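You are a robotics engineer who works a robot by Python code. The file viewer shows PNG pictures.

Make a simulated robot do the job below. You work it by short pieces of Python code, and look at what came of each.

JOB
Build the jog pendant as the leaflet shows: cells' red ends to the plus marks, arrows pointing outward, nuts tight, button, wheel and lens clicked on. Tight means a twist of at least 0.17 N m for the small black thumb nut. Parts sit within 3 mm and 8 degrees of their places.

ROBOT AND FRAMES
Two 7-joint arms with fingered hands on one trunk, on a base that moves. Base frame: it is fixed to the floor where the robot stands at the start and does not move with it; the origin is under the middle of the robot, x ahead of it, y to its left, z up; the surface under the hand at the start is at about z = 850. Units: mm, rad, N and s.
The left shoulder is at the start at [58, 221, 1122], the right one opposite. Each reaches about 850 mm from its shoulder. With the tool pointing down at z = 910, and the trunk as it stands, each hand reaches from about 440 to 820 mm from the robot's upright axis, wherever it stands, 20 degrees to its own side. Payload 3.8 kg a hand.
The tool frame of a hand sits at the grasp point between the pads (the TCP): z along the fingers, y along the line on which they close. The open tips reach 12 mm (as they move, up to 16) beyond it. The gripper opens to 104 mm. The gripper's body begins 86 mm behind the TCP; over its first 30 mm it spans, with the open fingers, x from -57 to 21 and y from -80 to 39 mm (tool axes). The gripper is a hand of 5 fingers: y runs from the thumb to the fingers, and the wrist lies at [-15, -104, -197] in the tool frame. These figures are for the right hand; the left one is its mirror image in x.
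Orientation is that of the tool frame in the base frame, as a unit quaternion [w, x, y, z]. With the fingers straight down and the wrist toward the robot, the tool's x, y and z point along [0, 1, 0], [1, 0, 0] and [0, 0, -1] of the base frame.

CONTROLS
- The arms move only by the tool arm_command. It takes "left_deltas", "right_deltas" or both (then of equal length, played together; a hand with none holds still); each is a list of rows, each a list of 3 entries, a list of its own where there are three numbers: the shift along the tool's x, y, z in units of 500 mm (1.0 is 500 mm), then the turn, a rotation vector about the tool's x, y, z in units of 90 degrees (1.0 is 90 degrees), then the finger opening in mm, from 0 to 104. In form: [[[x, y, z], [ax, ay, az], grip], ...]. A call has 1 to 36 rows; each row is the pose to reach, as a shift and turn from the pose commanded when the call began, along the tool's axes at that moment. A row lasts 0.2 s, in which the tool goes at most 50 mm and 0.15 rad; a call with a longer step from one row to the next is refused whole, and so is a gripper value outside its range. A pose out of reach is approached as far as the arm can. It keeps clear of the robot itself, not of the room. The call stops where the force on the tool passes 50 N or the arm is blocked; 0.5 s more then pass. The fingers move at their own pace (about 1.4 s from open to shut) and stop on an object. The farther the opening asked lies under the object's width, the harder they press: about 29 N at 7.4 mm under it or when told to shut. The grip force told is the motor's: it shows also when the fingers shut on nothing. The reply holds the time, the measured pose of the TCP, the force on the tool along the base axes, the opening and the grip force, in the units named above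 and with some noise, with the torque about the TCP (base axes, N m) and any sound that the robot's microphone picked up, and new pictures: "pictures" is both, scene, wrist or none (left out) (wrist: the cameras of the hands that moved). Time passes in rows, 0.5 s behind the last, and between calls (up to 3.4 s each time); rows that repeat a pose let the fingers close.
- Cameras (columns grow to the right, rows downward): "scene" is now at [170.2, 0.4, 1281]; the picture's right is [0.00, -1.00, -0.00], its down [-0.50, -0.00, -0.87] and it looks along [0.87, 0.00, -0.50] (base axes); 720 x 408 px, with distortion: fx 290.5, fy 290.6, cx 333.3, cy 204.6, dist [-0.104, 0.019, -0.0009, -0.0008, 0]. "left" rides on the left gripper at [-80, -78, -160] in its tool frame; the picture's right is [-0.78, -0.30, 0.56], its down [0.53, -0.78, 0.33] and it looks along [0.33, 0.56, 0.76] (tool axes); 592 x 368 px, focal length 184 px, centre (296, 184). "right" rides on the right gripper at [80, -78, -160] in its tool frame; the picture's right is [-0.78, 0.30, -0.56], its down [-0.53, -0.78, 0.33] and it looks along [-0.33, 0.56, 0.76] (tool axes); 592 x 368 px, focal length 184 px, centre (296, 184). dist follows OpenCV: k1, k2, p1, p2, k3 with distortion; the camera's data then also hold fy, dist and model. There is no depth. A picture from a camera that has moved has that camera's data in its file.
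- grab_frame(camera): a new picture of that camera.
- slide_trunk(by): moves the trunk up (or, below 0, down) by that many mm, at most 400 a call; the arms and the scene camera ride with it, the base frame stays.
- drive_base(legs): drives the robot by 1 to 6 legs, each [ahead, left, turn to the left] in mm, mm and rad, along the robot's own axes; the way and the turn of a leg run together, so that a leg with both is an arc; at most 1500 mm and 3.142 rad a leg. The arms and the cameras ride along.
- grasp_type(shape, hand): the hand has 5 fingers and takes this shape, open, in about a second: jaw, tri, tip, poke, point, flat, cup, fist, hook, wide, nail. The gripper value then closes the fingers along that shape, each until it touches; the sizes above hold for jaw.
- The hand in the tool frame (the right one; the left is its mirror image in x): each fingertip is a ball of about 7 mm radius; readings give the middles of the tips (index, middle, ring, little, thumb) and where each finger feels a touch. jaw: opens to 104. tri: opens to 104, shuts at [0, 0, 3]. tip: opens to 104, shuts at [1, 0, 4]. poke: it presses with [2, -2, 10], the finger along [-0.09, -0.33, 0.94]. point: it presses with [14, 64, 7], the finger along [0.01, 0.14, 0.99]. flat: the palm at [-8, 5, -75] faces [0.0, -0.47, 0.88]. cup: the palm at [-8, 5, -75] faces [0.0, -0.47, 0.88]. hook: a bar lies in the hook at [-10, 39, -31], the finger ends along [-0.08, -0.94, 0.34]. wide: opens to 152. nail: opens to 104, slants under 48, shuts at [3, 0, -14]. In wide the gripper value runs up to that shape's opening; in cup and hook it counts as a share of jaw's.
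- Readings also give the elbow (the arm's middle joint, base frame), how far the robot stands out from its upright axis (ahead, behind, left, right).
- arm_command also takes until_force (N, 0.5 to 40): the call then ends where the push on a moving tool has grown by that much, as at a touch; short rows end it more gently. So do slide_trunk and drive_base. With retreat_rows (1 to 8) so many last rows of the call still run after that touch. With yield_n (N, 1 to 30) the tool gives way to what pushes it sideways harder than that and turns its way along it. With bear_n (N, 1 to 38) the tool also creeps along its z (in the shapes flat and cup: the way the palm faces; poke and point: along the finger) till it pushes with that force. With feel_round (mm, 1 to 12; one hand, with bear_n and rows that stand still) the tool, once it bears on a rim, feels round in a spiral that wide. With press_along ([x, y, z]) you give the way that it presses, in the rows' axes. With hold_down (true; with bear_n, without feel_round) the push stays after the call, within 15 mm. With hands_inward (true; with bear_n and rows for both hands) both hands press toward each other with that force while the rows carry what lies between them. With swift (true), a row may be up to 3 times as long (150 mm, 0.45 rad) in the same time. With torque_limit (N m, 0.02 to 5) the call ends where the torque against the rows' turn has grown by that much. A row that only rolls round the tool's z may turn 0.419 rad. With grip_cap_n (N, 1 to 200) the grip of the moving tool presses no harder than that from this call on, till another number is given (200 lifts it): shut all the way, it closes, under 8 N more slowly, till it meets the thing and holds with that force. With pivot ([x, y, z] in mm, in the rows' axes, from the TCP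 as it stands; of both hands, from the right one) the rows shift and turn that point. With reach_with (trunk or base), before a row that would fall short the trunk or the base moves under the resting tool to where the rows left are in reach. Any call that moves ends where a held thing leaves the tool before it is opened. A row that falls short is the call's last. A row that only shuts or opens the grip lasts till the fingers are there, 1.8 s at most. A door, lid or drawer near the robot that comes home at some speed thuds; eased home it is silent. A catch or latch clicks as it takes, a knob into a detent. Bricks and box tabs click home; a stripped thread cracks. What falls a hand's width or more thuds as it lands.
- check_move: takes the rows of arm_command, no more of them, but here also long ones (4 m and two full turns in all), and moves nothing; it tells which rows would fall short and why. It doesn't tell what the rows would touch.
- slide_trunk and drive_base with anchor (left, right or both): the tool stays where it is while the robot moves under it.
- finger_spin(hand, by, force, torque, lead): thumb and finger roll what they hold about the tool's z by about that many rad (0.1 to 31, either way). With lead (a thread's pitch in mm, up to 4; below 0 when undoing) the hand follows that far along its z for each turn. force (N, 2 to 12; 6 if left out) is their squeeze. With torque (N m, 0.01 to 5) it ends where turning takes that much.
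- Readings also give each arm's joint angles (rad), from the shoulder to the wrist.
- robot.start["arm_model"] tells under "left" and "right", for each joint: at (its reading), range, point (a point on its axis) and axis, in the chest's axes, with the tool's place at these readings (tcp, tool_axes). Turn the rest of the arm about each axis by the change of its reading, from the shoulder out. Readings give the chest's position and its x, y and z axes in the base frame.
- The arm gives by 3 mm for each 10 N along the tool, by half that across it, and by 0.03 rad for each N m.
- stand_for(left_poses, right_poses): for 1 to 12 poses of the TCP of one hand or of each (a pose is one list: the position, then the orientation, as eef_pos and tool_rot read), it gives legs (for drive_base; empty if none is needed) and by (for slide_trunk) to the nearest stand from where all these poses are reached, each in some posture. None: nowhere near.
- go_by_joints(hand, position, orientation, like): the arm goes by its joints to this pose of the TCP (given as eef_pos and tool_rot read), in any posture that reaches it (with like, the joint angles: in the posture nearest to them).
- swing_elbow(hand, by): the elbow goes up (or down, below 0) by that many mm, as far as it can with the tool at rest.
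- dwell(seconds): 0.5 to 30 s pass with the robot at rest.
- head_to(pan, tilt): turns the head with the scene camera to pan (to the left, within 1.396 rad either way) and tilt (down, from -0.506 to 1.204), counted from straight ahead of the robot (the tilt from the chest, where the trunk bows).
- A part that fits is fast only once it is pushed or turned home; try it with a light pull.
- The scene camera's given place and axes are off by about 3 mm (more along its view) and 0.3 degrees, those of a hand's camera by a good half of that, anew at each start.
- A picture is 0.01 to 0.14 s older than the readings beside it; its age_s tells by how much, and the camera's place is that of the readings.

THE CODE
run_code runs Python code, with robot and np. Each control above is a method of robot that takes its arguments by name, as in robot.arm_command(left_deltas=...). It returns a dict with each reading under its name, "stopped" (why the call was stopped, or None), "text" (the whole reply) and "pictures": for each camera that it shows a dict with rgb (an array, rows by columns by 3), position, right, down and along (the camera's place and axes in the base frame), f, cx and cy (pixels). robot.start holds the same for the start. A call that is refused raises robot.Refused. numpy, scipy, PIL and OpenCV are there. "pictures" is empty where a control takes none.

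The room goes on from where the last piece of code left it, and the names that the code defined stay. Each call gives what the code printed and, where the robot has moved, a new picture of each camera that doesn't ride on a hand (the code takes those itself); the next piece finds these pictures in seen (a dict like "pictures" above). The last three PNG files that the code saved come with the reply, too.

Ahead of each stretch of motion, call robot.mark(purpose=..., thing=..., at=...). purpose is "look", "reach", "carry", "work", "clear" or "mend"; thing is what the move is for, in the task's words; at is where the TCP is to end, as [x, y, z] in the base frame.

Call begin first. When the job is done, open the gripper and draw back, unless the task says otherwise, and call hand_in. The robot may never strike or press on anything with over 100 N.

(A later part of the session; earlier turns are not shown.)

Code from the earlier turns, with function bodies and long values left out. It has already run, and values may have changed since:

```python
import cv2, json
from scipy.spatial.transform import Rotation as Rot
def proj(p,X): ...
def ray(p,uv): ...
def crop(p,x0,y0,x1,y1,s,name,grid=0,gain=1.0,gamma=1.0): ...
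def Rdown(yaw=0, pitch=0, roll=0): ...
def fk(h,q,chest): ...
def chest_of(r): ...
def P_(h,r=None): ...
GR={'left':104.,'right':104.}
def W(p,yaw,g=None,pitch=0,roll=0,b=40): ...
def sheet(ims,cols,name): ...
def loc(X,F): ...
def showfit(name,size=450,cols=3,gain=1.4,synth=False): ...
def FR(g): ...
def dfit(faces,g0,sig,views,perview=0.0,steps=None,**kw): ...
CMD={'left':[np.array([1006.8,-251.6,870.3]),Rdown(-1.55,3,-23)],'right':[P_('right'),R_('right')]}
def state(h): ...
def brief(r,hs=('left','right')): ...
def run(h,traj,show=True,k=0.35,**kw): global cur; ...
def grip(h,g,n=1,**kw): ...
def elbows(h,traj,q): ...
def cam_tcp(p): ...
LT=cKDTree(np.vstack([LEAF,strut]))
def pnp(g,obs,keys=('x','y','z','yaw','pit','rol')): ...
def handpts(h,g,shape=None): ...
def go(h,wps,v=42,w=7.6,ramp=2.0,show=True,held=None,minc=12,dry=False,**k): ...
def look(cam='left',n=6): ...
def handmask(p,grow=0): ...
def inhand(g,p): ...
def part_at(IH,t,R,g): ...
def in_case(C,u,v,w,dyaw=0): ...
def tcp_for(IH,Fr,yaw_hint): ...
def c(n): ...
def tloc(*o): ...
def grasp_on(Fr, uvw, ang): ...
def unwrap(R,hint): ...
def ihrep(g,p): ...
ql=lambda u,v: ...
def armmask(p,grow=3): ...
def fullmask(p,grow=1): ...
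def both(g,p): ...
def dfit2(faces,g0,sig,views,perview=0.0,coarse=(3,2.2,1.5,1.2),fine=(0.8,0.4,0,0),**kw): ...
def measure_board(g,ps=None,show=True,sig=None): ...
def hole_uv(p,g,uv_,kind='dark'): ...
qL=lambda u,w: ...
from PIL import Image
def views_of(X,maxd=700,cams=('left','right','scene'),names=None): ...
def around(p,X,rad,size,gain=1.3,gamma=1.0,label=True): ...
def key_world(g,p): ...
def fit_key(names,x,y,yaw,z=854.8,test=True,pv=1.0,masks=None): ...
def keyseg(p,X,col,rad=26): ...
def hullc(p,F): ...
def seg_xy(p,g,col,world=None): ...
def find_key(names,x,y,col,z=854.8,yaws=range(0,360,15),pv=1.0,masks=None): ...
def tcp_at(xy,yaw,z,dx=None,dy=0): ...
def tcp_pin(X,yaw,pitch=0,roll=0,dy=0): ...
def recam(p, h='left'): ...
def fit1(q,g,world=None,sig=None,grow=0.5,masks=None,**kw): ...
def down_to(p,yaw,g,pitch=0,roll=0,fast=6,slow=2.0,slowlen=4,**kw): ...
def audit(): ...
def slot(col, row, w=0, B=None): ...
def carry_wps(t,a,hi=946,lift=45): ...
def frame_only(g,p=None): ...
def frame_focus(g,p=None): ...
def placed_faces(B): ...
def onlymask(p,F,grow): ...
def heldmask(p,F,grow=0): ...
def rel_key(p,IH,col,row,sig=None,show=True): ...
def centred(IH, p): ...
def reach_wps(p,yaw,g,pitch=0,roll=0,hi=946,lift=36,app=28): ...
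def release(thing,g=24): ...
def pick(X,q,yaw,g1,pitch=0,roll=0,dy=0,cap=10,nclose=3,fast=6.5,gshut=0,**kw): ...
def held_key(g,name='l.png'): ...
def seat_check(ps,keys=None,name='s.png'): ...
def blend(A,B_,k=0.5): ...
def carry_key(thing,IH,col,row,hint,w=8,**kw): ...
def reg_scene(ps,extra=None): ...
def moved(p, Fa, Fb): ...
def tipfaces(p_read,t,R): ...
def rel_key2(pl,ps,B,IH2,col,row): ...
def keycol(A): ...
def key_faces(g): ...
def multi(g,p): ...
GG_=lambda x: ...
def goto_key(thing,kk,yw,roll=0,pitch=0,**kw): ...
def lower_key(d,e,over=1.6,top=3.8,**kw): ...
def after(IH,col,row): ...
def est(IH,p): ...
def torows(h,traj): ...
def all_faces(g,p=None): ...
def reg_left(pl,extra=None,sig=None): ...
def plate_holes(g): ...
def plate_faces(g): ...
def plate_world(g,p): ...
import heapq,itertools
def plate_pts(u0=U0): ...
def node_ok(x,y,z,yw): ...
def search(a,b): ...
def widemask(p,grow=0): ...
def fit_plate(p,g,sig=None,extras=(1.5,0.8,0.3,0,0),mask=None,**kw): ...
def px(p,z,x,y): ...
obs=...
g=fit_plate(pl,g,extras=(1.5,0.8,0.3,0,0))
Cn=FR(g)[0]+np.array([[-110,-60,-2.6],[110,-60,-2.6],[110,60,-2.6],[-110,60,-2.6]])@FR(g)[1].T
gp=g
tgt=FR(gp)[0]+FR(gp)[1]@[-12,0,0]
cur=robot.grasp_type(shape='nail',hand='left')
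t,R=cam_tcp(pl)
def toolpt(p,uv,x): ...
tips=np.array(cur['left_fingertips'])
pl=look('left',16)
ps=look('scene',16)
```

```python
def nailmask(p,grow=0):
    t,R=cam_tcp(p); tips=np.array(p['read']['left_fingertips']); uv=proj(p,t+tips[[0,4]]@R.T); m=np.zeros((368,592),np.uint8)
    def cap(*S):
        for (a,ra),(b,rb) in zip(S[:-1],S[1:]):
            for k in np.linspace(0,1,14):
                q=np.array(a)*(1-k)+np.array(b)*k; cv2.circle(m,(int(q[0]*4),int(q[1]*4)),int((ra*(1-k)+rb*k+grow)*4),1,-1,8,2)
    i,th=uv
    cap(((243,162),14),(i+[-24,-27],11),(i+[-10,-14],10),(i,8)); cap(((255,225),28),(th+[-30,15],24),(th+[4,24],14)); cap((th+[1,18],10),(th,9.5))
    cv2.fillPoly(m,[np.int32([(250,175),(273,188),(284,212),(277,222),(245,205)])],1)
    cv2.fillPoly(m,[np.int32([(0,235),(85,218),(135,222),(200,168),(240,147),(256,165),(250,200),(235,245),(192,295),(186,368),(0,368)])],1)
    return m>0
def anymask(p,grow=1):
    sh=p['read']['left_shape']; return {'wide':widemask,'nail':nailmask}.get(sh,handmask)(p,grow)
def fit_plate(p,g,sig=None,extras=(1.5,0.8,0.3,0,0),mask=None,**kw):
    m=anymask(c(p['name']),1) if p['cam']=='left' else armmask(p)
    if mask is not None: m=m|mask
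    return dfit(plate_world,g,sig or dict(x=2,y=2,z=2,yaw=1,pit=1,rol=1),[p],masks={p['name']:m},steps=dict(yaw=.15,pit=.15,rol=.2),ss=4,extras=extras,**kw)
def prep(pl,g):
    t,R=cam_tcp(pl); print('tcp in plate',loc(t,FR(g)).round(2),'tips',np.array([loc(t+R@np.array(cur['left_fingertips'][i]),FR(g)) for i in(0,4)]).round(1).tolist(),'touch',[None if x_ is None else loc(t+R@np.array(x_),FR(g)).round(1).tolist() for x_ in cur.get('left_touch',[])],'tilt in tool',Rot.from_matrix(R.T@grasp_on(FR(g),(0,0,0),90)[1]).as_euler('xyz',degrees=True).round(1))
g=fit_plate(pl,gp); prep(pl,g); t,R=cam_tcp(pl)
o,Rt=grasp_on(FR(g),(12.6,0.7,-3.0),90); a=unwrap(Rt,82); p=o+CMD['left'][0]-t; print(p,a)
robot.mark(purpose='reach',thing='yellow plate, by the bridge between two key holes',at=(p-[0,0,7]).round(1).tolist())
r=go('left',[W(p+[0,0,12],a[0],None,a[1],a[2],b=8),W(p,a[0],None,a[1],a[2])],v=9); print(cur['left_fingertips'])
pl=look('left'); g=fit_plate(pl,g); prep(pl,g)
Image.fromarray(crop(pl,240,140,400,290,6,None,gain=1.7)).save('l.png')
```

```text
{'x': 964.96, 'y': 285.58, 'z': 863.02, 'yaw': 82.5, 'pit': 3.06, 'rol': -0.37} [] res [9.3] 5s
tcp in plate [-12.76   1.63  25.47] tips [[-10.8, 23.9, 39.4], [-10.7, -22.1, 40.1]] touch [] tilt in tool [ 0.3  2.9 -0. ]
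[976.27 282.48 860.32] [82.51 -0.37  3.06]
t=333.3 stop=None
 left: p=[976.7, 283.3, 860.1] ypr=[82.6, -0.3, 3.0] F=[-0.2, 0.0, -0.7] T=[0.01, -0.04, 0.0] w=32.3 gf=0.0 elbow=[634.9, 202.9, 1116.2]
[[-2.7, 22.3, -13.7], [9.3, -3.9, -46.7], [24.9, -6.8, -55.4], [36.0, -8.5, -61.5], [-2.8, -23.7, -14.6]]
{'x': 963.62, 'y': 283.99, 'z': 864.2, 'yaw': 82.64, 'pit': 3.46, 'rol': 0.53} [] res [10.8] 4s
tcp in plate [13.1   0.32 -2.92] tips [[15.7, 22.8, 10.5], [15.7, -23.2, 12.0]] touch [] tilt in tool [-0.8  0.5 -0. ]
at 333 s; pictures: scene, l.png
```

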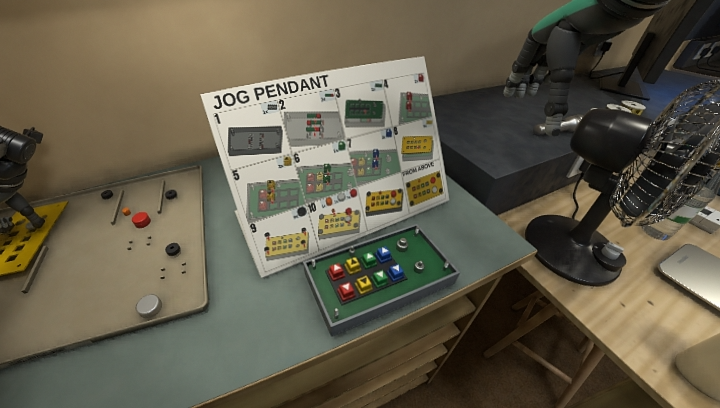

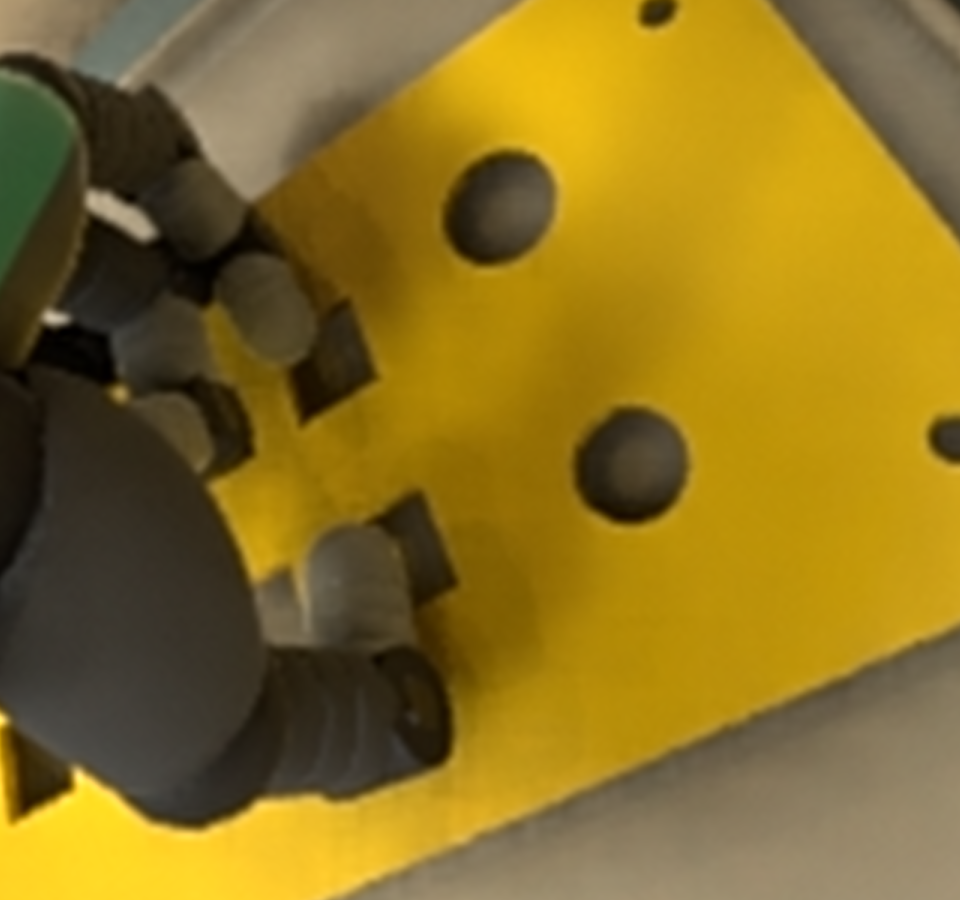

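```python
s=state('left'); tr=[]
for dz in (1.5,3,4.5,6,7.5,9): t_=s.copy(); t_[:3]+=Rdown(*s[3:6])[:,2]*dz; t_[6]=27; tr.append(t_)
r=run('left',np.array(tr),until_force=3,k=0.15); print(cur['left_fingertips'])
pl=look('left'); g=fit_plate(pl,g); prep(pl,g); im1=crop(pl,255,165,355,275,6,None,gain=1.8)
Image.fromarray(im1).save('l.png')
```

```text
t=335.1 stop=stopped in row 6 (left hand): the force on the tool changed by as much as was asked; the commanded pose now lies on the row's line, as far along as the tool got
 left: p=[975.9, 281.0, 855.1] ypr=[82.4, -0.2, 3.0] F=[0.7, -0.9, 1.8] T=[0.02, 0.0, -0.01] w=26.2 gf=0.0 elbow=[635.7, 204.0, 1114.6]
 EXTRA: left_touch: [[-2.2, 28.1, -8.9], -, -, -, [-1.5, -27.9, -8.3]] | stopped in row 6 (left hand): the force on the tool changed by as much as was asked; the commanded pose now lies on the row's line, as far along as the tool got
[[-1.5, 20.9, -13.9], [9.3, -3.9, -46.7], [24.9, -6.8, -55.4], [36.0, -8.5, -61.5], [-2.6, -21.4, -15.1]]
{'x': 965.36, 'y': 284.74, 'z': 864.22, 'yaw': 82.52, 'pit': 3.32, 'rol': 0.48} [] res [11.4] 5s
tcp in plate [13.18  0.3  -8.51] tips [[14.6, 21.3, 5.2], [15.7, -20.9, 6.8]] touch [[15.3, 28.5, 0.1], None, None, None, [14.6, -27.5, 0.1]] tilt in tool [-0.6  0.4 -0. ]
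at 335 s; pictures: scene, l.png
```

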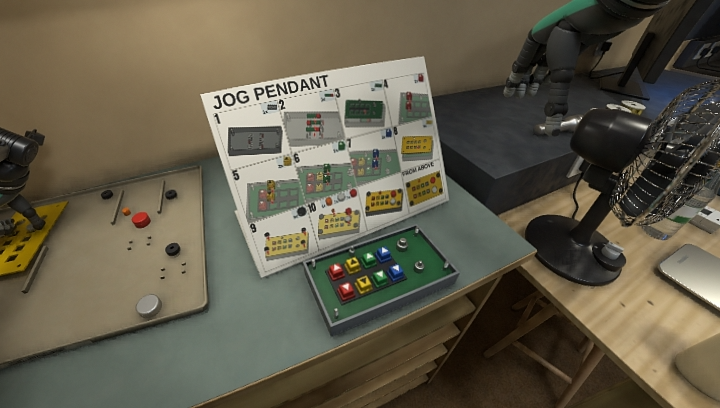

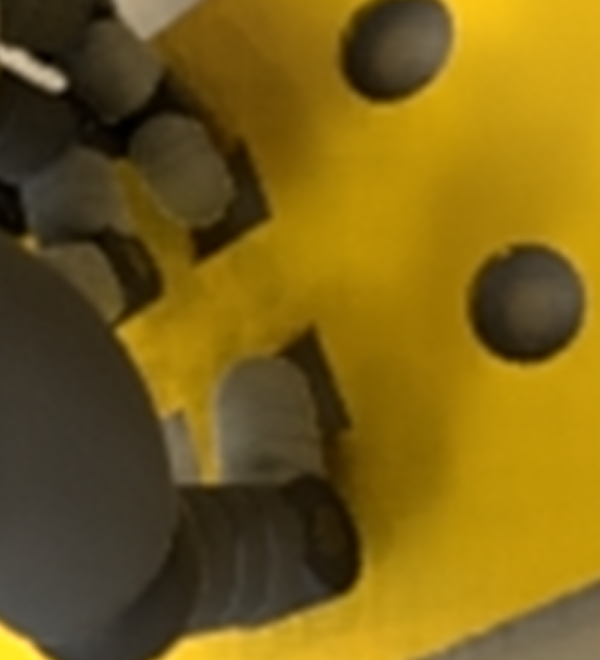

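```python
s=state('left'); zt=Rdown(*s[3:6])[:,2]; tr=[]
for dz,gg,pt in ((0,20,1),(1.0,20,2),(2.0,20,2),(2.6,20,2)):
    t_=s.copy(); t_[:3]+=zt*dz+(Rdown(*s[3:6])-Rdown(s[3],s[4]+pt,s[5]))@np.array([0,0,-14.]); t_[4]+=pt; t_[6]=gg; tr.append(t_)
r=run('left',np.array(tr),until_force=3.5,k=0.15); print(cur['left_fingertips'])
pl=look('left'); g=fit_plate(pl,g); prep(pl,g)
r=grip('left',0,4,grip_cap_n=6,bear_n=3); print(cur['left_fingertips'])
pl2=look('left'); g=fit_plate(pl2,g); prep(pl2,g)
sheet([crop(p_,255,165,355,275,6,None,gain=1.8) for p_ in(pl,pl2)],2,'l.png')
```

```text
t=336.0 stop=stopped in row 3 (left hand): the held thing left the tool; the commanded pose is now the measured one
 left: p=[975.8, 282.8, 854.1] ypr=[82.7, 0.3, 3.2] F=[-0.2, 0.2, -0.2] T=[-0.05, -0.01, 0.01] w=12.2 gf=12.4 elbow=[635.5, 203.5, 1114.1]
 EXTRA: stopped in row 3 (left hand): the held thing left the tool; the commanded pose is now the measured one
[[-4.0, 9.2, -17.8], [9.6, -3.2, -52.7], [24.3, -7.6, -60.6], [35.5, -8.4, -67.0], [-2.7, -8.8, -17.4]]
{'x': 966.88, 'y': 284.17, 'z': 863.39, 'yaw': 82.82, 'pit': 3.76, 'rol': -0.19} [] res [11.2] 4s
tcp in plate [11.62 -0.27 -8.73] tips [[15.5, 8.8, 9.2], [14.2, -9.2, 8.6]] touch [] tilt in tool [ 0.4  0.4 -0.2]
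t=337.6 stop=None
 left: p=[976.1, 281.6, 854.1] ypr=[82.5, 0.1, 3.2] F=[0.2, -0.9, 4.1] T=[-0.06, 0.03, 0.01] w=13.9 gf=0.1 elbow=[636.7, 203.0, 1115.8]
 EXTRA: left_mean force: [0.04, -0.02, 2.89] | left_touch: [[2.3, 10.8, -9.2], -, -, -, [-1.9, -10.5, -8.0]] | right_mean force: [0.18, 0.16, 0.07]
[[-2.2, 14.7, -13.3], [8.8, -3.4, -48.7], [25.6, -7.0, -55.7], [35.7, -8.9, -61.7], [-2.6, -10.3, -15.7]]
{'x': 965.71, 'y': 284.94, 'z': 863.17, 'yaw': 82.69, 'pit': 3.06, 'rol': 0.1} [] res [10.9] 5s
tcp in plate [11.47 -0.12 -7.78] tips [[13.8, 14.5, 5.5], [14.1, -10.5, 7.9]] touch [[9.3, 10.7, 1.5], None, None, None, [13.4, -10.6, 0.2]] tilt in tool [ 0.1 -0.3 -0.2]
at 338 s; pictures: scene, l.png
```

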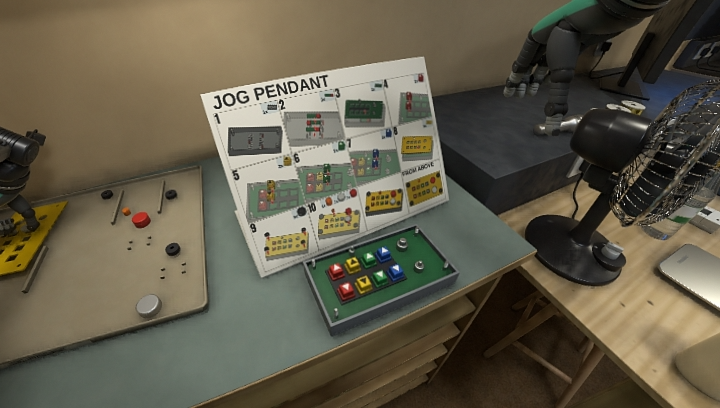

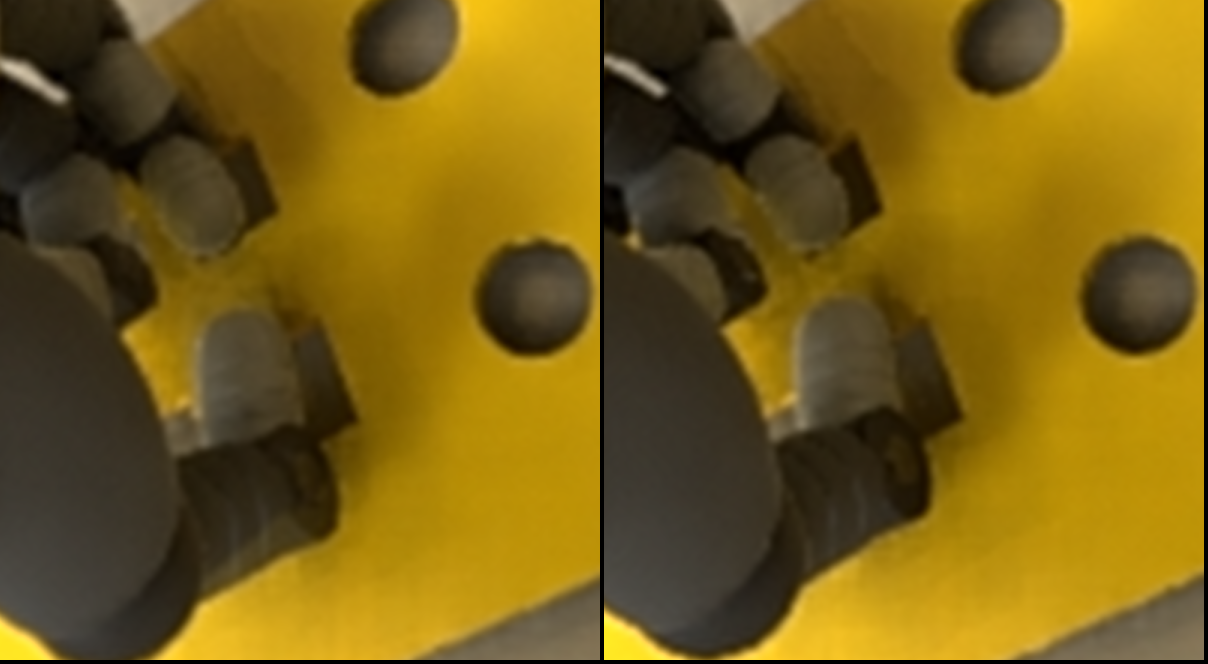

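```python
gp=dict(g); gp.update(x=965.3,y=284.9,z=863.6,yaw=82.6,pit=3.1,rol=0)
def diag_pose(g,u,w):
    o=FR(g)[0]+FR(g)[1]@[u,0,w]; yw=g['yaw']-90+54.6; return tcp_pin(o,yw),yw
p,yw=diag_pose(gp,-26,26); print(p,yw)
robot.mark(purpose='mend',thing='yellow plate, back onto its rails',at=(p-[0,0,28]).round(1).tolist())
s=state('left'); s[6]=20; GR['left']=20.
r=go('left',[W(s[:3]+[0,0,16],s[3],20,s[4],s[5],b=8),W(p,yw,20)],v=14)
cur=robot.grasp_type(shape='tip',hand='left'); GR['left']=104.; brief(cur,('left',))
s=state('left'); e_=s.copy(); e_[6]=33; tr=[e_.copy() for i in range(3)]
r=run('left',np.array([e_]),grip_cap_n=8,k=0.2); print(cur['left_fingertips'])
pl=look('left'); g=fit_plate(pl,gp); prep(pl,g)
Image.fromarray(crop(pl,230,130,400,290,6,None,gain=1.5)).save('l.png')
```

```text
[940.73 288.27 894.67] 47.199999999999996
t=339.5 stop=None
 left: p=[940.3, 289.8, 893.6] ypr=[47.1, 0.2, 0.3] F=[0.2, 0.3, 0.8] T=[0.0, 0.05, 0.0] w=20.0 gf=0.1 elbow=[542.8, 315.9, 1116.5]
t=340.4 stop=None
 left: p=[940.7, 289.5, 893.6] ypr=[47.2, 0.1, 0.3] F=[-0.2, 0.2, -0.5] T=[0.02, 0.03, 0.02] w=94.1 gf=0.1 elbow=[542.8, 315.9, 1116.5]
t=342.7 stop=None
 left: p=[940.6, 289.7, 894.3] ypr=[47.2, 0.1, 0.3] F=[-0.2, 0.7, -0.3] T=[0.0, 0.0, 0.02] w=30.4 gf=0.0 elbow=[542.8, 315.9, 1116.5]
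 EXTRA: left_mean force: [-0.28, -0.11, 0.15] | right_mean force: [0.12, -0.09, 0.02]
[[-1.0, 23.6, 4.2], [8.8, -4.2, -46.3], [25.6, -7.0, -55.7], [35.7, -7.9, -62.2], [-0.6, -23.4, 2.3]]
{'x': 965.97, 'y': 285.1, 'z': 862.93, 'yaw': 82.79, 'pit': 3.22, 'rol': -0.04} [] res [10.4] 4s
tcp in plate [-26.49   1.54  29.41] tips [[-11.7, 20.2, 26.1], [-39.5, -17.8, 26.3]] touch [] tilt in tool [  0.4   3.  -35.6]
at 343 s; pictures: scene, l.png
```

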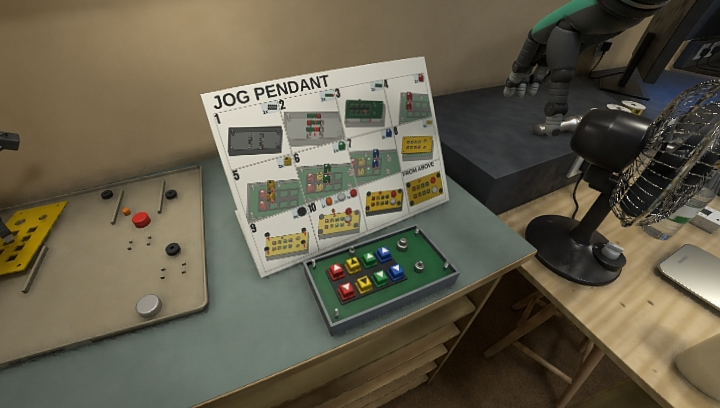

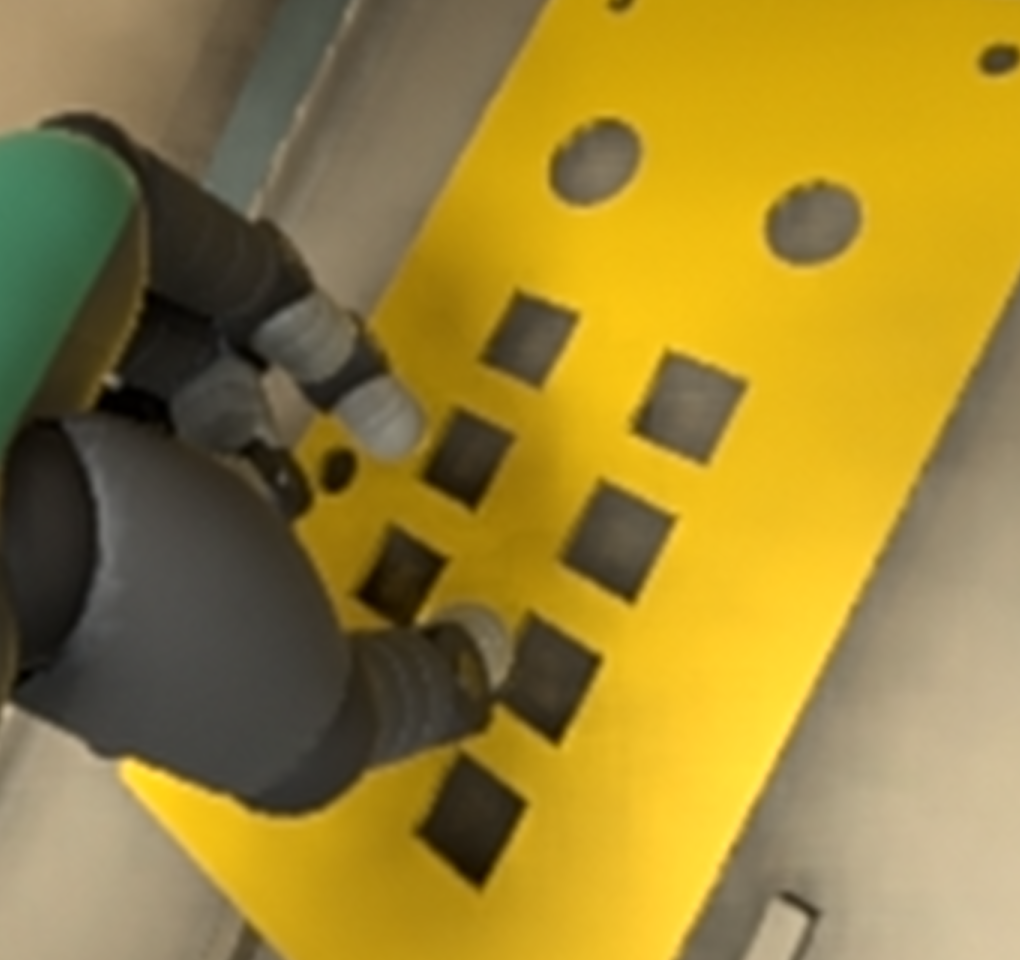

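```python
def into_holes(pl,g,u,pitch=1.5,gopen=30,zend=866.8):
    t,R=cam_tcp(pl); tips=np.array(cur['left_fingertips'])[[0,4]]; mid=tips.mean(0); s=state('left'); yw=g['yaw']-90+54.3
    o=FR(g)[0]+FR(g)[1]@[u,0,-1.3]; p=o-Rdown(yw,pitch,0)@np.array([mid[0],mid[1]*0.5,3.4])+(s[:3]-t); p[2]=zend+(s[2]-(t[2]+P_('left')[2]+s[2])/3)
    return down_to(p,yw,gopen,pitch,0,fast=5,slow=1.8,slowlen=9,until_force=3,k=0.15)
r=into_holes(pl,g,-26); print(cur['left_fingertips'])
pl=look('left'); g=fit_plate(pl,g); prep(pl,g)
Image.fromarray(crop(pl,250,160,360,270,7,None,gain=1.7)).save('l.png')
```

```text
t=344.9 stop=None
 left: p=[938.4, 288.1, 868.5] ypr=[47.2, 1.4, -0.2] F=[0.7, 0.8, 1.9] T=[-0.06, 0.05, 0.03] w=28.1 gf=0.0 elbow=[541.7, 317.4, 1116.2]
 EXTRA: left_touch: [-, -, -, -, [-4.8, -27.1, 12.1]]
[[0.6, 21.7, 5.0], [8.8, -4.2, -46.3], [25.6, -7.0, -55.7], [37.2, -8.4, -62.3], [0.3, -22.5, 3.7]]
{'x': 966.29, 'y': 285.33, 'z': 863.28, 'yaw': 82.81, 'pit': 3.11, 'rol': 0.19} [] res [10.6] 4s
tcp in plate [-26.88   0.44   2.88] tips [[-14.4, 18.5, -0.9], [-39.9, -17.6, -2.1]] touch [None, None, None, None, [-37.8, -24.2, -10.5]] tilt in tool [  0.9   4.2 -35.6]
at 345 s; pictures: scene, l.png
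```

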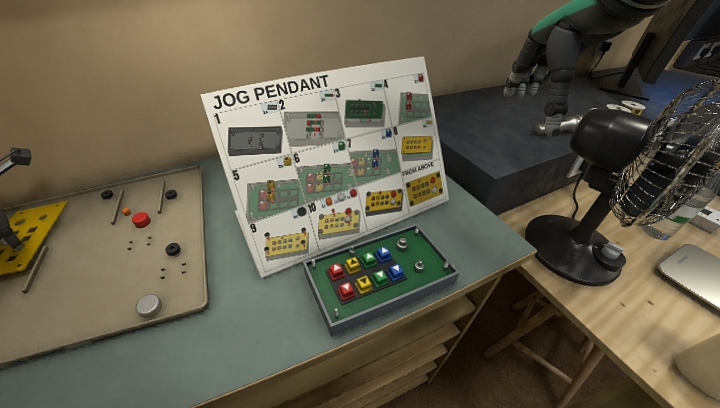

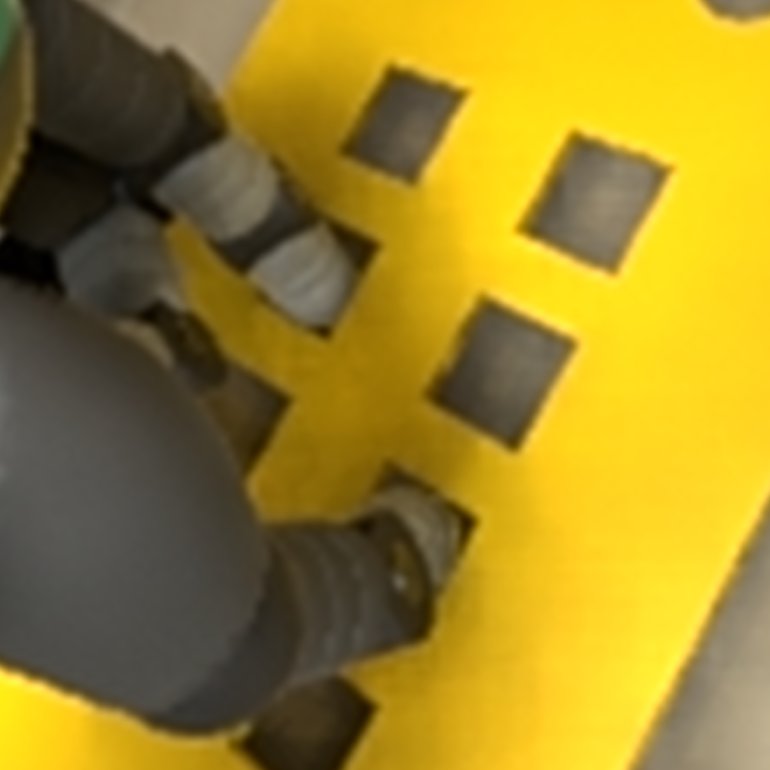

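```python
r=grip('left',0,3,grip_cap_n=8); print(cur['left_fingertips'])
pl=look('left'); g=fit_plate(pl,g); prep(pl,g); IHP=inhand(g,pl)
Image.fromarray(crop(pl,250,160,360,270,7,None,gain=1.7)).save('l.png')
```

```text
t=346.4 stop=None
 left: p=[938.3, 288.0, 868.0] ypr=[47.2, 1.4, -0.2] F=[0.0, 0.0, 2.0] T=[-0.05, 0.02, 0.0] w=22.1 gf=7.9 elbow=[541.7, 317.4, 1116.2]
 EXTRA: left_mean force: [-0.27, -0.53, 1.92] | left_touch: [[0.2, 13.6, 4.6], -, -, -, [0.3, -17.4, 5.0]] | right_mean force: [-0.02, 0.12, 0.09]
[[-0.2, 15.7, 3.7], [8.3, -4.8, -54.9], [25.5, -7.0, -62.0], [35.8, -8.3, -68.0], [0.4, -20.8, 3.5]]
{'x': 965.08, 'y': 285.14, 'z': 863.16, 'yaw': 82.51, 'pit': 3.2, 'rol': -0.19} [] res [11.6] 4s
tcp in plate [-25.9    0.52   2.56] tips [[-16.4, 13.3, -0.2], [-37.9, -16.1, -2.2]] touch [[-17.9, 11.8, -1.2], None, None, None, [-35.8, -13.4, -3.5]] tilt in tool [  1.3   4.2 -35.3]
at 346 s; pictures: scene, l.png
```

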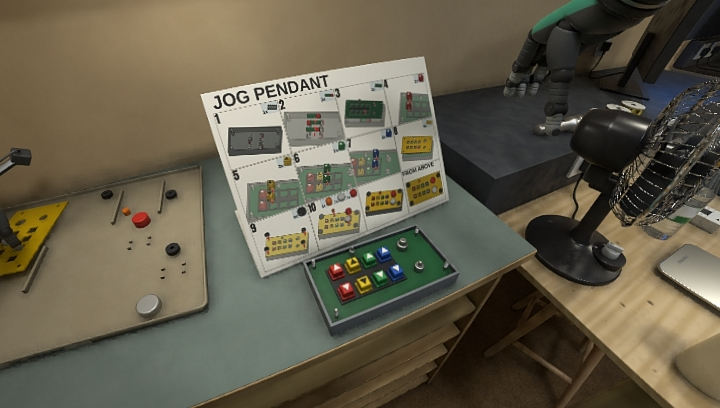

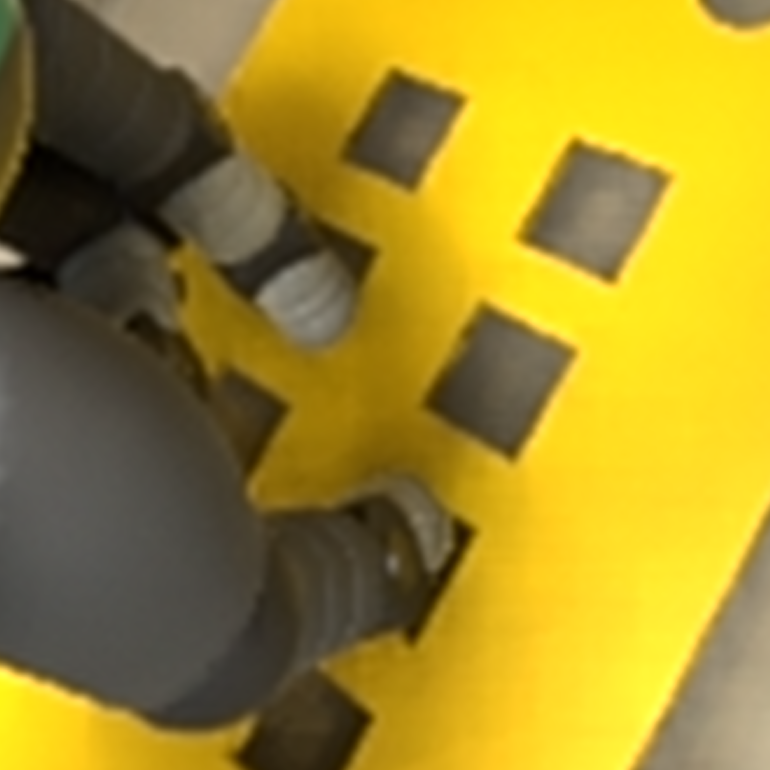

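```python
s=state('left')
robot.mark(purpose='mend',thing='yellow plate, back onto its rails',at=(s[:3]+[-62,-16.7,1]).round(1).tolist())
wps=[W(s[:3]+[0,0,4.0],s[3],None,s[4],b=2),W(s[:3]+[-6,-17,4.2],s[3]+1.2,None,s[4],b=7),W(s[:3]+[-60,-16.7,3.6],s[3]+2.4,None,0,b=3),W(s[:3]+[-62.2,-16.7,1.2],s[3]+2.4,None,-0.5)]
r=go('left',wps,v=9,ramp=1.5,k=0.2); print(cur['left_fingertips'])
pl=look('left'); t,R=cam_tcp(pl); g=part_at(IHP,t,R,g); g.update(pit=0.5,rol=0); g['z']=866
g=fit_plate(pl,g,extras=(3,2,1.5,0.8,0.3,0,0)); prep(pl,g); showfit('a.png',700,1,1.2)
```

```text
t=348.9 stop=None
 left: p=[876.7, 271.9, 870.5] ypr=[49.5, -0.2, -0.2] F=[1.1, 0.8, 0.3] T=[0.06, -0.04, -0.04] w=22.1 gf=8.6 elbow=[497.4, 344.5, 1107.7]
 EXTRA: left_touch: [[0.1, 12.9, 3.9], -, -, -, [1.0, -16.1, 3.1]]
[[-1.8, 15.8, 4.1], [7.7, -2.0, -59.0], [25.1, -4.4, -66.6], [37.0, -6.3, -70.0], [-0.1, -20.1, 3.3]]
{'x': 903.37, 'y': 268.27, 'z': 866.31, 'yaw': 82.68, 'pit': 1.08, 'rol': -0.07} [] res [13.0] 7s
tcp in plate [-25.42   0.44   2.26] tips [[-15.2, 12.7, -1.7], [-36.3, -16.4, -1.2]] touch [[-18.4, 11.3, -1.5], None, None, None, [-35.0, -12.5, -1.0]] tilt in tool [ -0.1   1.1 -33.3]
at 349 s; pictures: scene, a.png
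```

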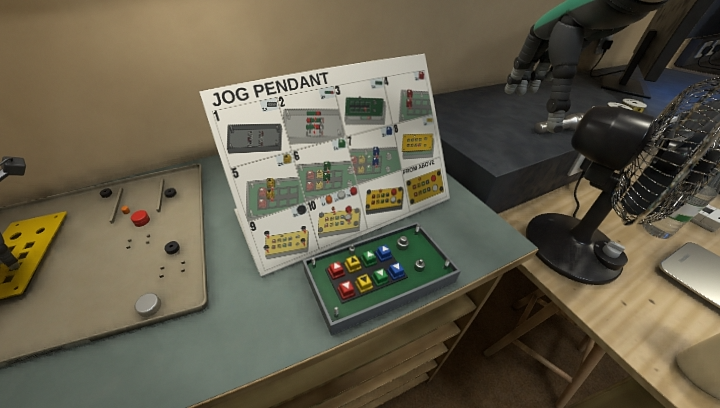

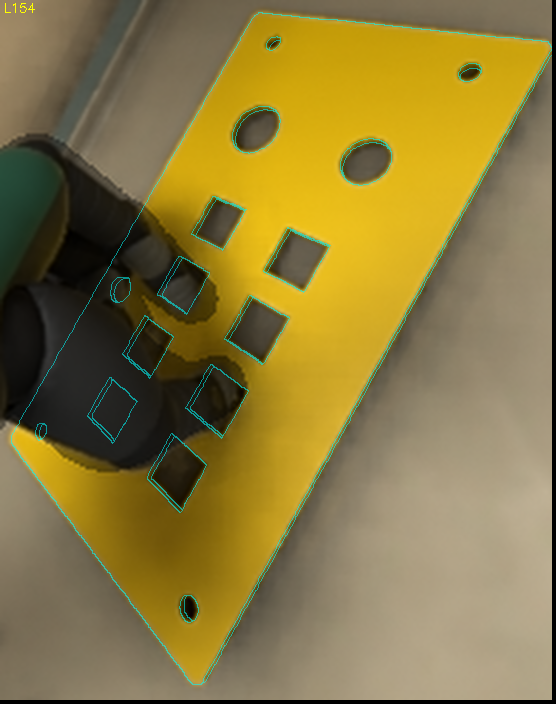

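```python
s=state('left'); e1=s.copy(); e1[2]-=1.0; e2=e1.copy(); e2[6]=30
r=run('left',np.array([e1,e1,e2]),k=0.15); print(cur['left_fingertips'])
du=FR(g)[1][:,0]; du[2]=0; s=state('left')
robot.mark(purpose='reach',thing='yellow plate, by the two key holes around its middle',at=(s[:3]+28*du+[0,0,-1]).round(1).tolist())
r=go('left',[W(s[:3]+[0,0,18],s[3],b=5),W(s[:3]+26*du+[0,0,18],s[3]-2,b=4),W(s[:3]+28*du+[0,0,14.5],g['yaw']-35.7)],v=10,ramp=1.5); print(cur['left_fingertips'])
pl=look('left'); g.update(pit=0,z=865.8); g=fit_plate(pl,g,extras=(3,2,1.5,0.8,0.3,0,0)); prep(pl,g); showfit('a.png',700,1,1.2)
```

```text
t=350.3 stop=None
 left: p=[876.3, 271.5, 867.7] ypr=[49.5, -0.2, -0.1] F=[-0.2, -0.2, -0.2] T=[0.02, -0.04, 0.04] w=28.9 gf=0.1 elbow=[499.3, 341.1, 1103.1]
 EXTRA: left_mean force: [0.17, 0.31, 0.58] | right_mean force: [0.07, -0.14, 0.06]
[[-0.4, 19.7, 3.7], [7.7, -2.0, -59.0], [25.1, -4.4, -66.6], [37.0, -6.3, -70.0], [0.9, -23.7, 3.1]]
t=352.2 stop=None
 left: p=[904.5, 268.1, 882.9] ypr=[47.3, -0.0, 0.1] F=[-0.2, 0.4, 0.9] T=[-0.03, -0.01, 0.01] w=31.1 gf=0.1 elbow=[523.9, 330.3, 1113.0]
[[0.1, 22.5, 4.0], [9.1, -2.2, -47.3], [23.3, -6.6, -56.6], [36.1, -9.1, -61.5], [1.3, -22.5, 2.7]]
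{'x': 902.0, 'y': 268.17, 'z': 866.0, 'yaw': 82.72, 'pit': -0.03, 'rol': -0.22} [] res [12.1] 7s
tcp in plate [ 2.78  0.53 16.4 ] tips [[15.7, 18.9, 12.4], [-11.4, -17.0, 13.7]] touch [] tilt in tool [  0.3  -0.3 -35.5]
at 352 s; pictures: scene, a.png
```

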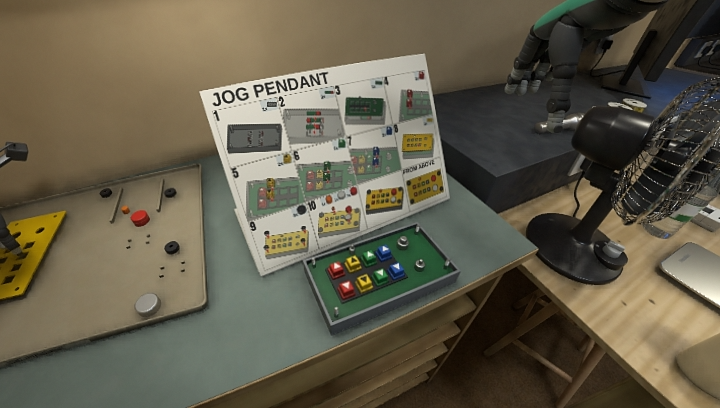

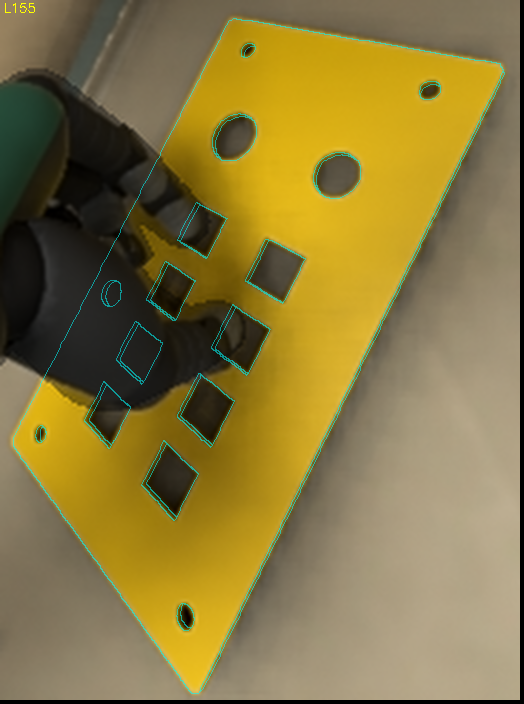

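```python
r=into_holes(pl,g,2,pitch=0.6,gopen=31,zend=866.0); print(cur['left_fingertips'])
r=grip('left',0,3,grip_cap_n=9); print(cur['left_fingertips'])
pl=look('left'); g=fit_plate(pl,g); prep(pl,g); IHP=inhand(g,pl)
Image.fromarray(crop(pl,250,160,360,270,7,None,gain=1.7)).save('l.png')
```

```text
t=353.9 stop=None
 left: p=[903.3, 267.3, 867.4] ypr=[46.8, 0.9, -0.0] F=[1.0, 0.3, 3.1] T=[-0.06, 0.06, -0.03] w=31.9 gf=0.0 elbow=[519.8, 331.0, 1110.4]
 EXTRA: left_touch: [-, -, -, -, [-4.1, -27.2, 12.8]]
[[0.1, 22.5, 4.0], [9.1, -2.2, -47.3], [23.3, -6.6, -56.6], [36.1, -7.8, -62.1], [-0.3, -23.7, 3.0]]
t=355.0 stop=None
 left: p=[902.9, 267.1, 867.4] ypr=[46.9, 0.7, -0.1] F=[-2.3, -0.8, 2.6] T=[-0.1, 0.05, -0.03] w=24.0 gf=9.3 elbow=[519.8, 331.0, 1110.4]
 EXTRA: left_mean force: [-0.76, -0.59, 3.01] | left_touch: [[0.2, 12.7, 2.6], -, -, -, [-1.4, -19.2, 6.5]] | right_mean force: [-0.08, 0.04, 0.16]
[[-0.3, 15.4, 3.1], [8.6, -2.9, -50.7], [23.7, -6.6, -59.2], [35.2, -7.4, -64.6], [0.4, -21.4, 2.6]]
{'x': 902.39, 'y': 268.38, 'z': 866.8, 'yaw': 81.51, 'pit': -0.08, 'rol': 0.29} [] res [12.4] 4s
tcp in plate [2.68 0.86 0.58] tips [[11.7, 13.4, -2.4], [-9.8, -16.5, -2.2]] touch [[9.7, 11.4, -1.9], None, None, None, [-7.1, -15.7, -6.1]] tilt in tool [  0.3   0.3 -34.7]
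at 355 s; pictures: scene, l.png
```

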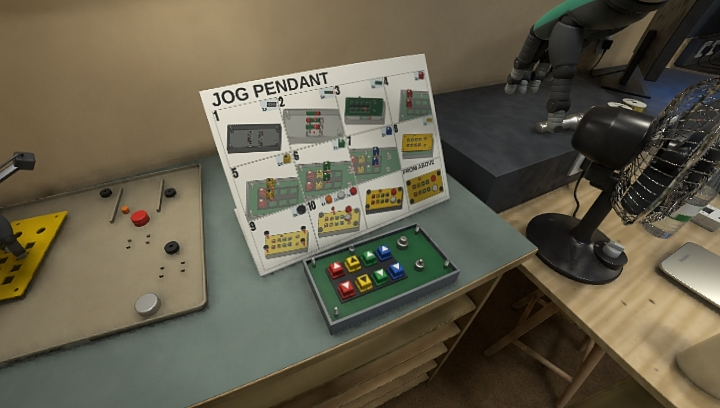

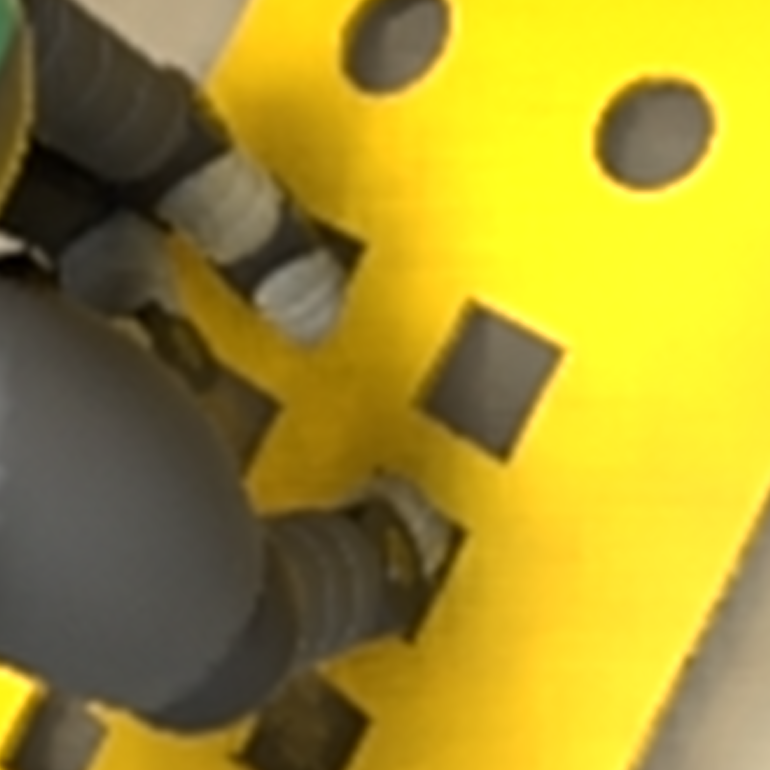

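```python
PP_=np.array([(u,v,0.) for u in np.linspace(-110,110,12) for v in(-60,60)]+[(u,v,0.) for u in(-110,110) for v in(-30,0,30)])
HP=IHP[0]+PP_@IHP[1].T; Hw,Hwr=handpts('left',24,'tip')
SH=fk('left',cur['left_joint angles'],chest_of(cur))[2][1]
def node_ok(x,y,z,yw):
    R=Rdown(yw,0,0); t=np.array([x,y,z],float); wr=t+R@[15,-104,-197]
    if np.linalg.norm(wr-SH)<264: return False
    if yw>np.degrees(np.arctan2(wr[1]-SH[1],wr[0]-SH[0]))+100: return False
    return LT.query(t+HP@R.T)[0].min()>30 and (LT.query(t+Hw@R.T)[0]-Hwr).min()>25
xs=range(520,921,20); ys=range(-340,281,20); zs=(930,960,990,1020,1050); yws=range(-110,61,10)
OK={n for n in itertools.product(xs,ys,zs,yws) if node_ok(*n)}; print(len(OK))
path,dd=search((900,260,930,50),(580,-340,930,-40)); print(dd,path)
OK0=OK; OK={n for n in OK0 if n[2]<=990}
try:
    path2,dd=search((900,260,930,50),(580,-340,930,-40)); print(dd,path2)
except KeyError: print('none')
```

```text
26305
866.9739622489636 [(900, 260, 930, 50), (860, 220, 960, 40), (820, 180, 990, 40), (800, 140, 990, 40), (780, 100, 990, 40), (760, 60, 990, 40), (740, 40, 990, 40), (720, 20, 990, 40), (700, 0, 990, 40), (680, -20, 990, 40), (640, -60, 1020, 30), (620, -100, 1020, 20), (600, -140, 1020, 10), (580, -180, 990, 0), (580, -220, 960, -10), (580, -260, 930, -20), (580, -300, 930, -30), (580, -340, 930, -40)]
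876.5249196984284 [(900, 260, 930, 50), (860, 220, 960, 50), (840, 180, 960, 50), (820, 160, 960, 50), (800, 120, 960, 50), (780, 100, 960, 50), (760, 80, 960, 50), (740, 60, 960, 50), (720, 40, 960, 50), (700, 20, 960, 50), (680, 0, 960, 50), (660, -20, 960, 50), (640, -40, 960, 50), (600, -80, 990, 40), (600, -120, 990, 30), (580, -160, 990, 20), (580, -200, 990, 10), (580, -220, 990, 0), (580, -260, 960, -10), (580, -280, 960, -20), (580, -320, 930, -30), (580, -340, 930, -40)]
at 355 s; pictures: none, as the robot has not moved
```

```python
robot.mark(purpose='carry',thing='yellow plate onto the studs',at=[575.0,-341.0,908.0])
s=state('left'); tr=[]
for dz in (2,5,9,13,16,17): t_=s.copy(); t_[2]+=dz; t_[0]-=0.1*dz; tr.append(t_)
r=run('left',np.array(tr),k=0.2); print(cur['left_fingertips'])
pl=look('left'); t,R=cam_tcp(pl); g=part_at(IHP,t,R,g); g=fit_plate(pl,g,sig=dict(x=3,y=3,z=3,yaw=2,pit=3,rol=3),extras=(3,2,1.5,0.8,0.3,0,0)); prep(pl,g); showfit('a.png',700,1,1.2)
```

```text
t=356.8 stop=None
 left: p=[901.4, 267.0, 881.7] ypr=[46.9, 0.7, 0.0] F=[0.2, 0.5, -1.5] T=[0.0, 0.0, 0.01] w=21.8 gf=8.5 elbow=[518.3, 336.8, 1110.9]
 EXTRA: left_touch: [[-0.4, 13.8, 4.2], -, -, -, [-0.1, -16.0, 3.6]]
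[[0.6, 17.1, 3.6], [8.5, -2.2, -58.8], [25.2, -4.1, -66.1], [37.6, -5.5, -70.8], [-1.0, -20.3, 2.5]]
{'x': 901.78, 'y': 268.69, 'z': 880.94, 'yaw': 82.21, 'pit': 0.0, 'rol': -0.34} [] res [12.1] 6s
tcp in plate [2.07 0.28 1.28] tips [[11.5, 14.6, -2.0], [-8.8, -16.8, -1.6]] touch [[10.4, 11.4, -2.6], None, None, None, [-7.1, -12.7, -2.7]] tilt in tool [  1.1   0.5 -35.4]
at 357 s; pictures: scene, a.png
```

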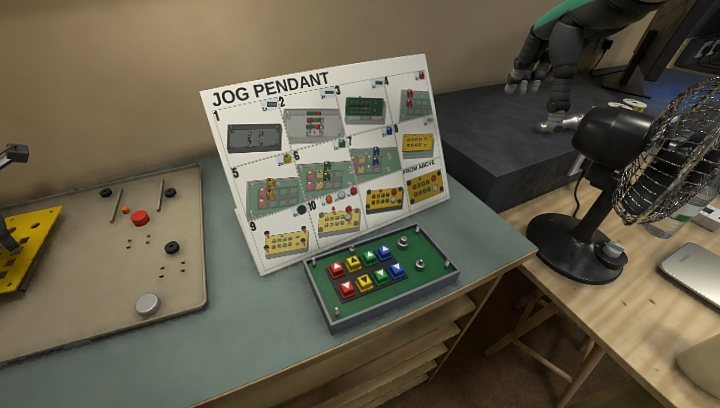

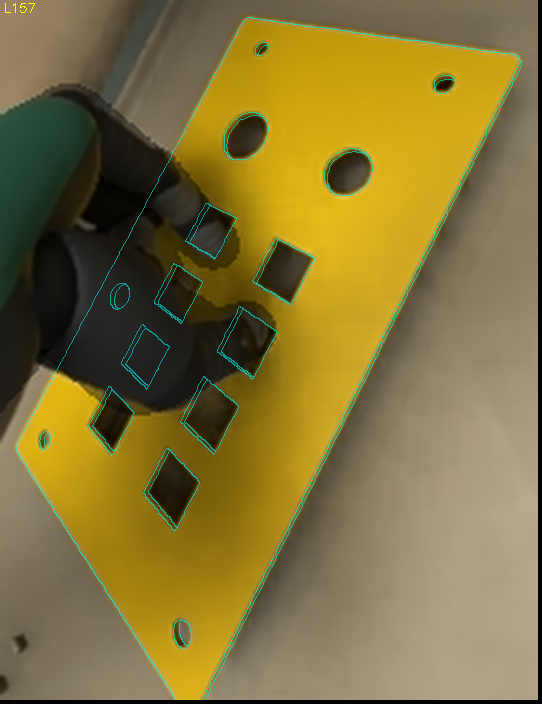

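```python
IHP=inhand(g,pl); HP=IHP[0]+PP_@IHP[1].T
PC=dict(x=574.9,y=-339.4,z=853.6,yaw=-2.75)
t,a=tcp_for(IHP,in_case(PC,0,0,58),-38); print(t,a)
rest=[W([705,25,982],45,None,0.7,b=50),W([632,-50,998],35,None,0.7,b=40),W([590,-130,995],17,None,0.7,b=40),W([577,-220,968],-9,None,0.7,b=40),W(t+[0,14,20],a[0]+3,None,a[1],a[2],b=16),W(t,a[0],None,a[1],a[2])]
first=[W([810,150,912],47,None,0.7)]
tr=go('left',[dict(first[0],b=40)]+rest,v=36,w=6.5,held=HP,dry=True); print(elbows('left',tr,cur['left_joint angles'])[::3].round(2))
r=go('left',first,v=30,held=HP); print(cur['left_fingertips'])
pl=look('left'); t_,R=cam_tcp(pl); g=part_at(IHP,t_,R,g); g=fit_plate(pl,g,sig=dict(x=3,y=3,z=3,yaw=2,pit=3,rol=3),extras=(3,2,1.5,0.8,0.3,0,0)); prep(pl,g); showfit('a.png',700,1,1.2)
```

```text
[ 575.08 -341.49  912.88] [-38.13   1.19   0.24]
clear leaf-hand,leaf-arm,back,left [ 88. 180. 178.  83.] held [ 26. 102.  30.] elbow zmin 1107.0 end [ 636.   13. 1224.] rows 26 every row is in reach
[[ 516.4   333.68 1108.4     1.9     1.69   -1.81    1.69    0.89   -1.37    1.45]
 [ 509.1   337.69 1107.67    1.92    1.72   -1.78    2.      0.88   -1.6     1.64]
 [ 527.56  327.09 1113.12    1.97    1.65   -1.74    2.25    0.96   -1.84    1.85]
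 [ 568.01  293.55 1151.62    2.53    1.42   -2.17    2.4     1.22   -2.01    2.13]
 [ 600.46  232.18 1216.43    2.54    1.11   -2.05    2.49    1.52   -1.96    2.38]
 [ 617.09  151.48 1259.02    2.48    0.79   -1.92    2.47    1.59   -1.8     2.38]
 [ 625.27  103.05 1261.1     2.4     0.64   -1.9     2.4     1.44   -1.64    2.2 ]
 [ 631.63   59.13 1250.02    2.3     0.5    -1.92    2.28    1.27   -1.44    1.97]
 [ 635.38   16.94 1227.87    2.19    0.38   -1.96    2.1     1.13   -1.23    1.74]]
t=358.8 stop=None
 left: p=[809.7, 150.1, 910.1] ypr=[46.8, 0.9, -0.0] F=[1.3, -0.1, -2.6] T=[-0.01, 0.0, 0.0] w=21.7 gf=9.2 elbow=[512.6, 332.0, 1111.2]
 EXTRA: left_touch: [[0.2, 13.1, 3.9], -, -, -, [0.5, -15.9, 2.9]]
[[0.6, 17.1, 3.6], [8.5, -2.2, -58.8], [25.2, -4.1, -66.1], [37.6, -5.5, -70.8], [-1.0, -20.3, 2.5]]
{'x': 808.82, 'y': 151.86, 'z': 909.03, 'yaw': 82.44, 'pit': 0.06, 'rol': -0.63} [] res [16.7] 6s
tcp in plate [2.03 0.26 1.44] tips [[11.5, 14.6, -1.7], [-8.9, -16.8, -1.5]] touch [[9.5, 11.1, -2.1], None, None, None, [-7.6, -12.3, -1.8]] tilt in tool [  1.3   0.5 -35.5]
at 359 s; pictures: scene, a.png
```

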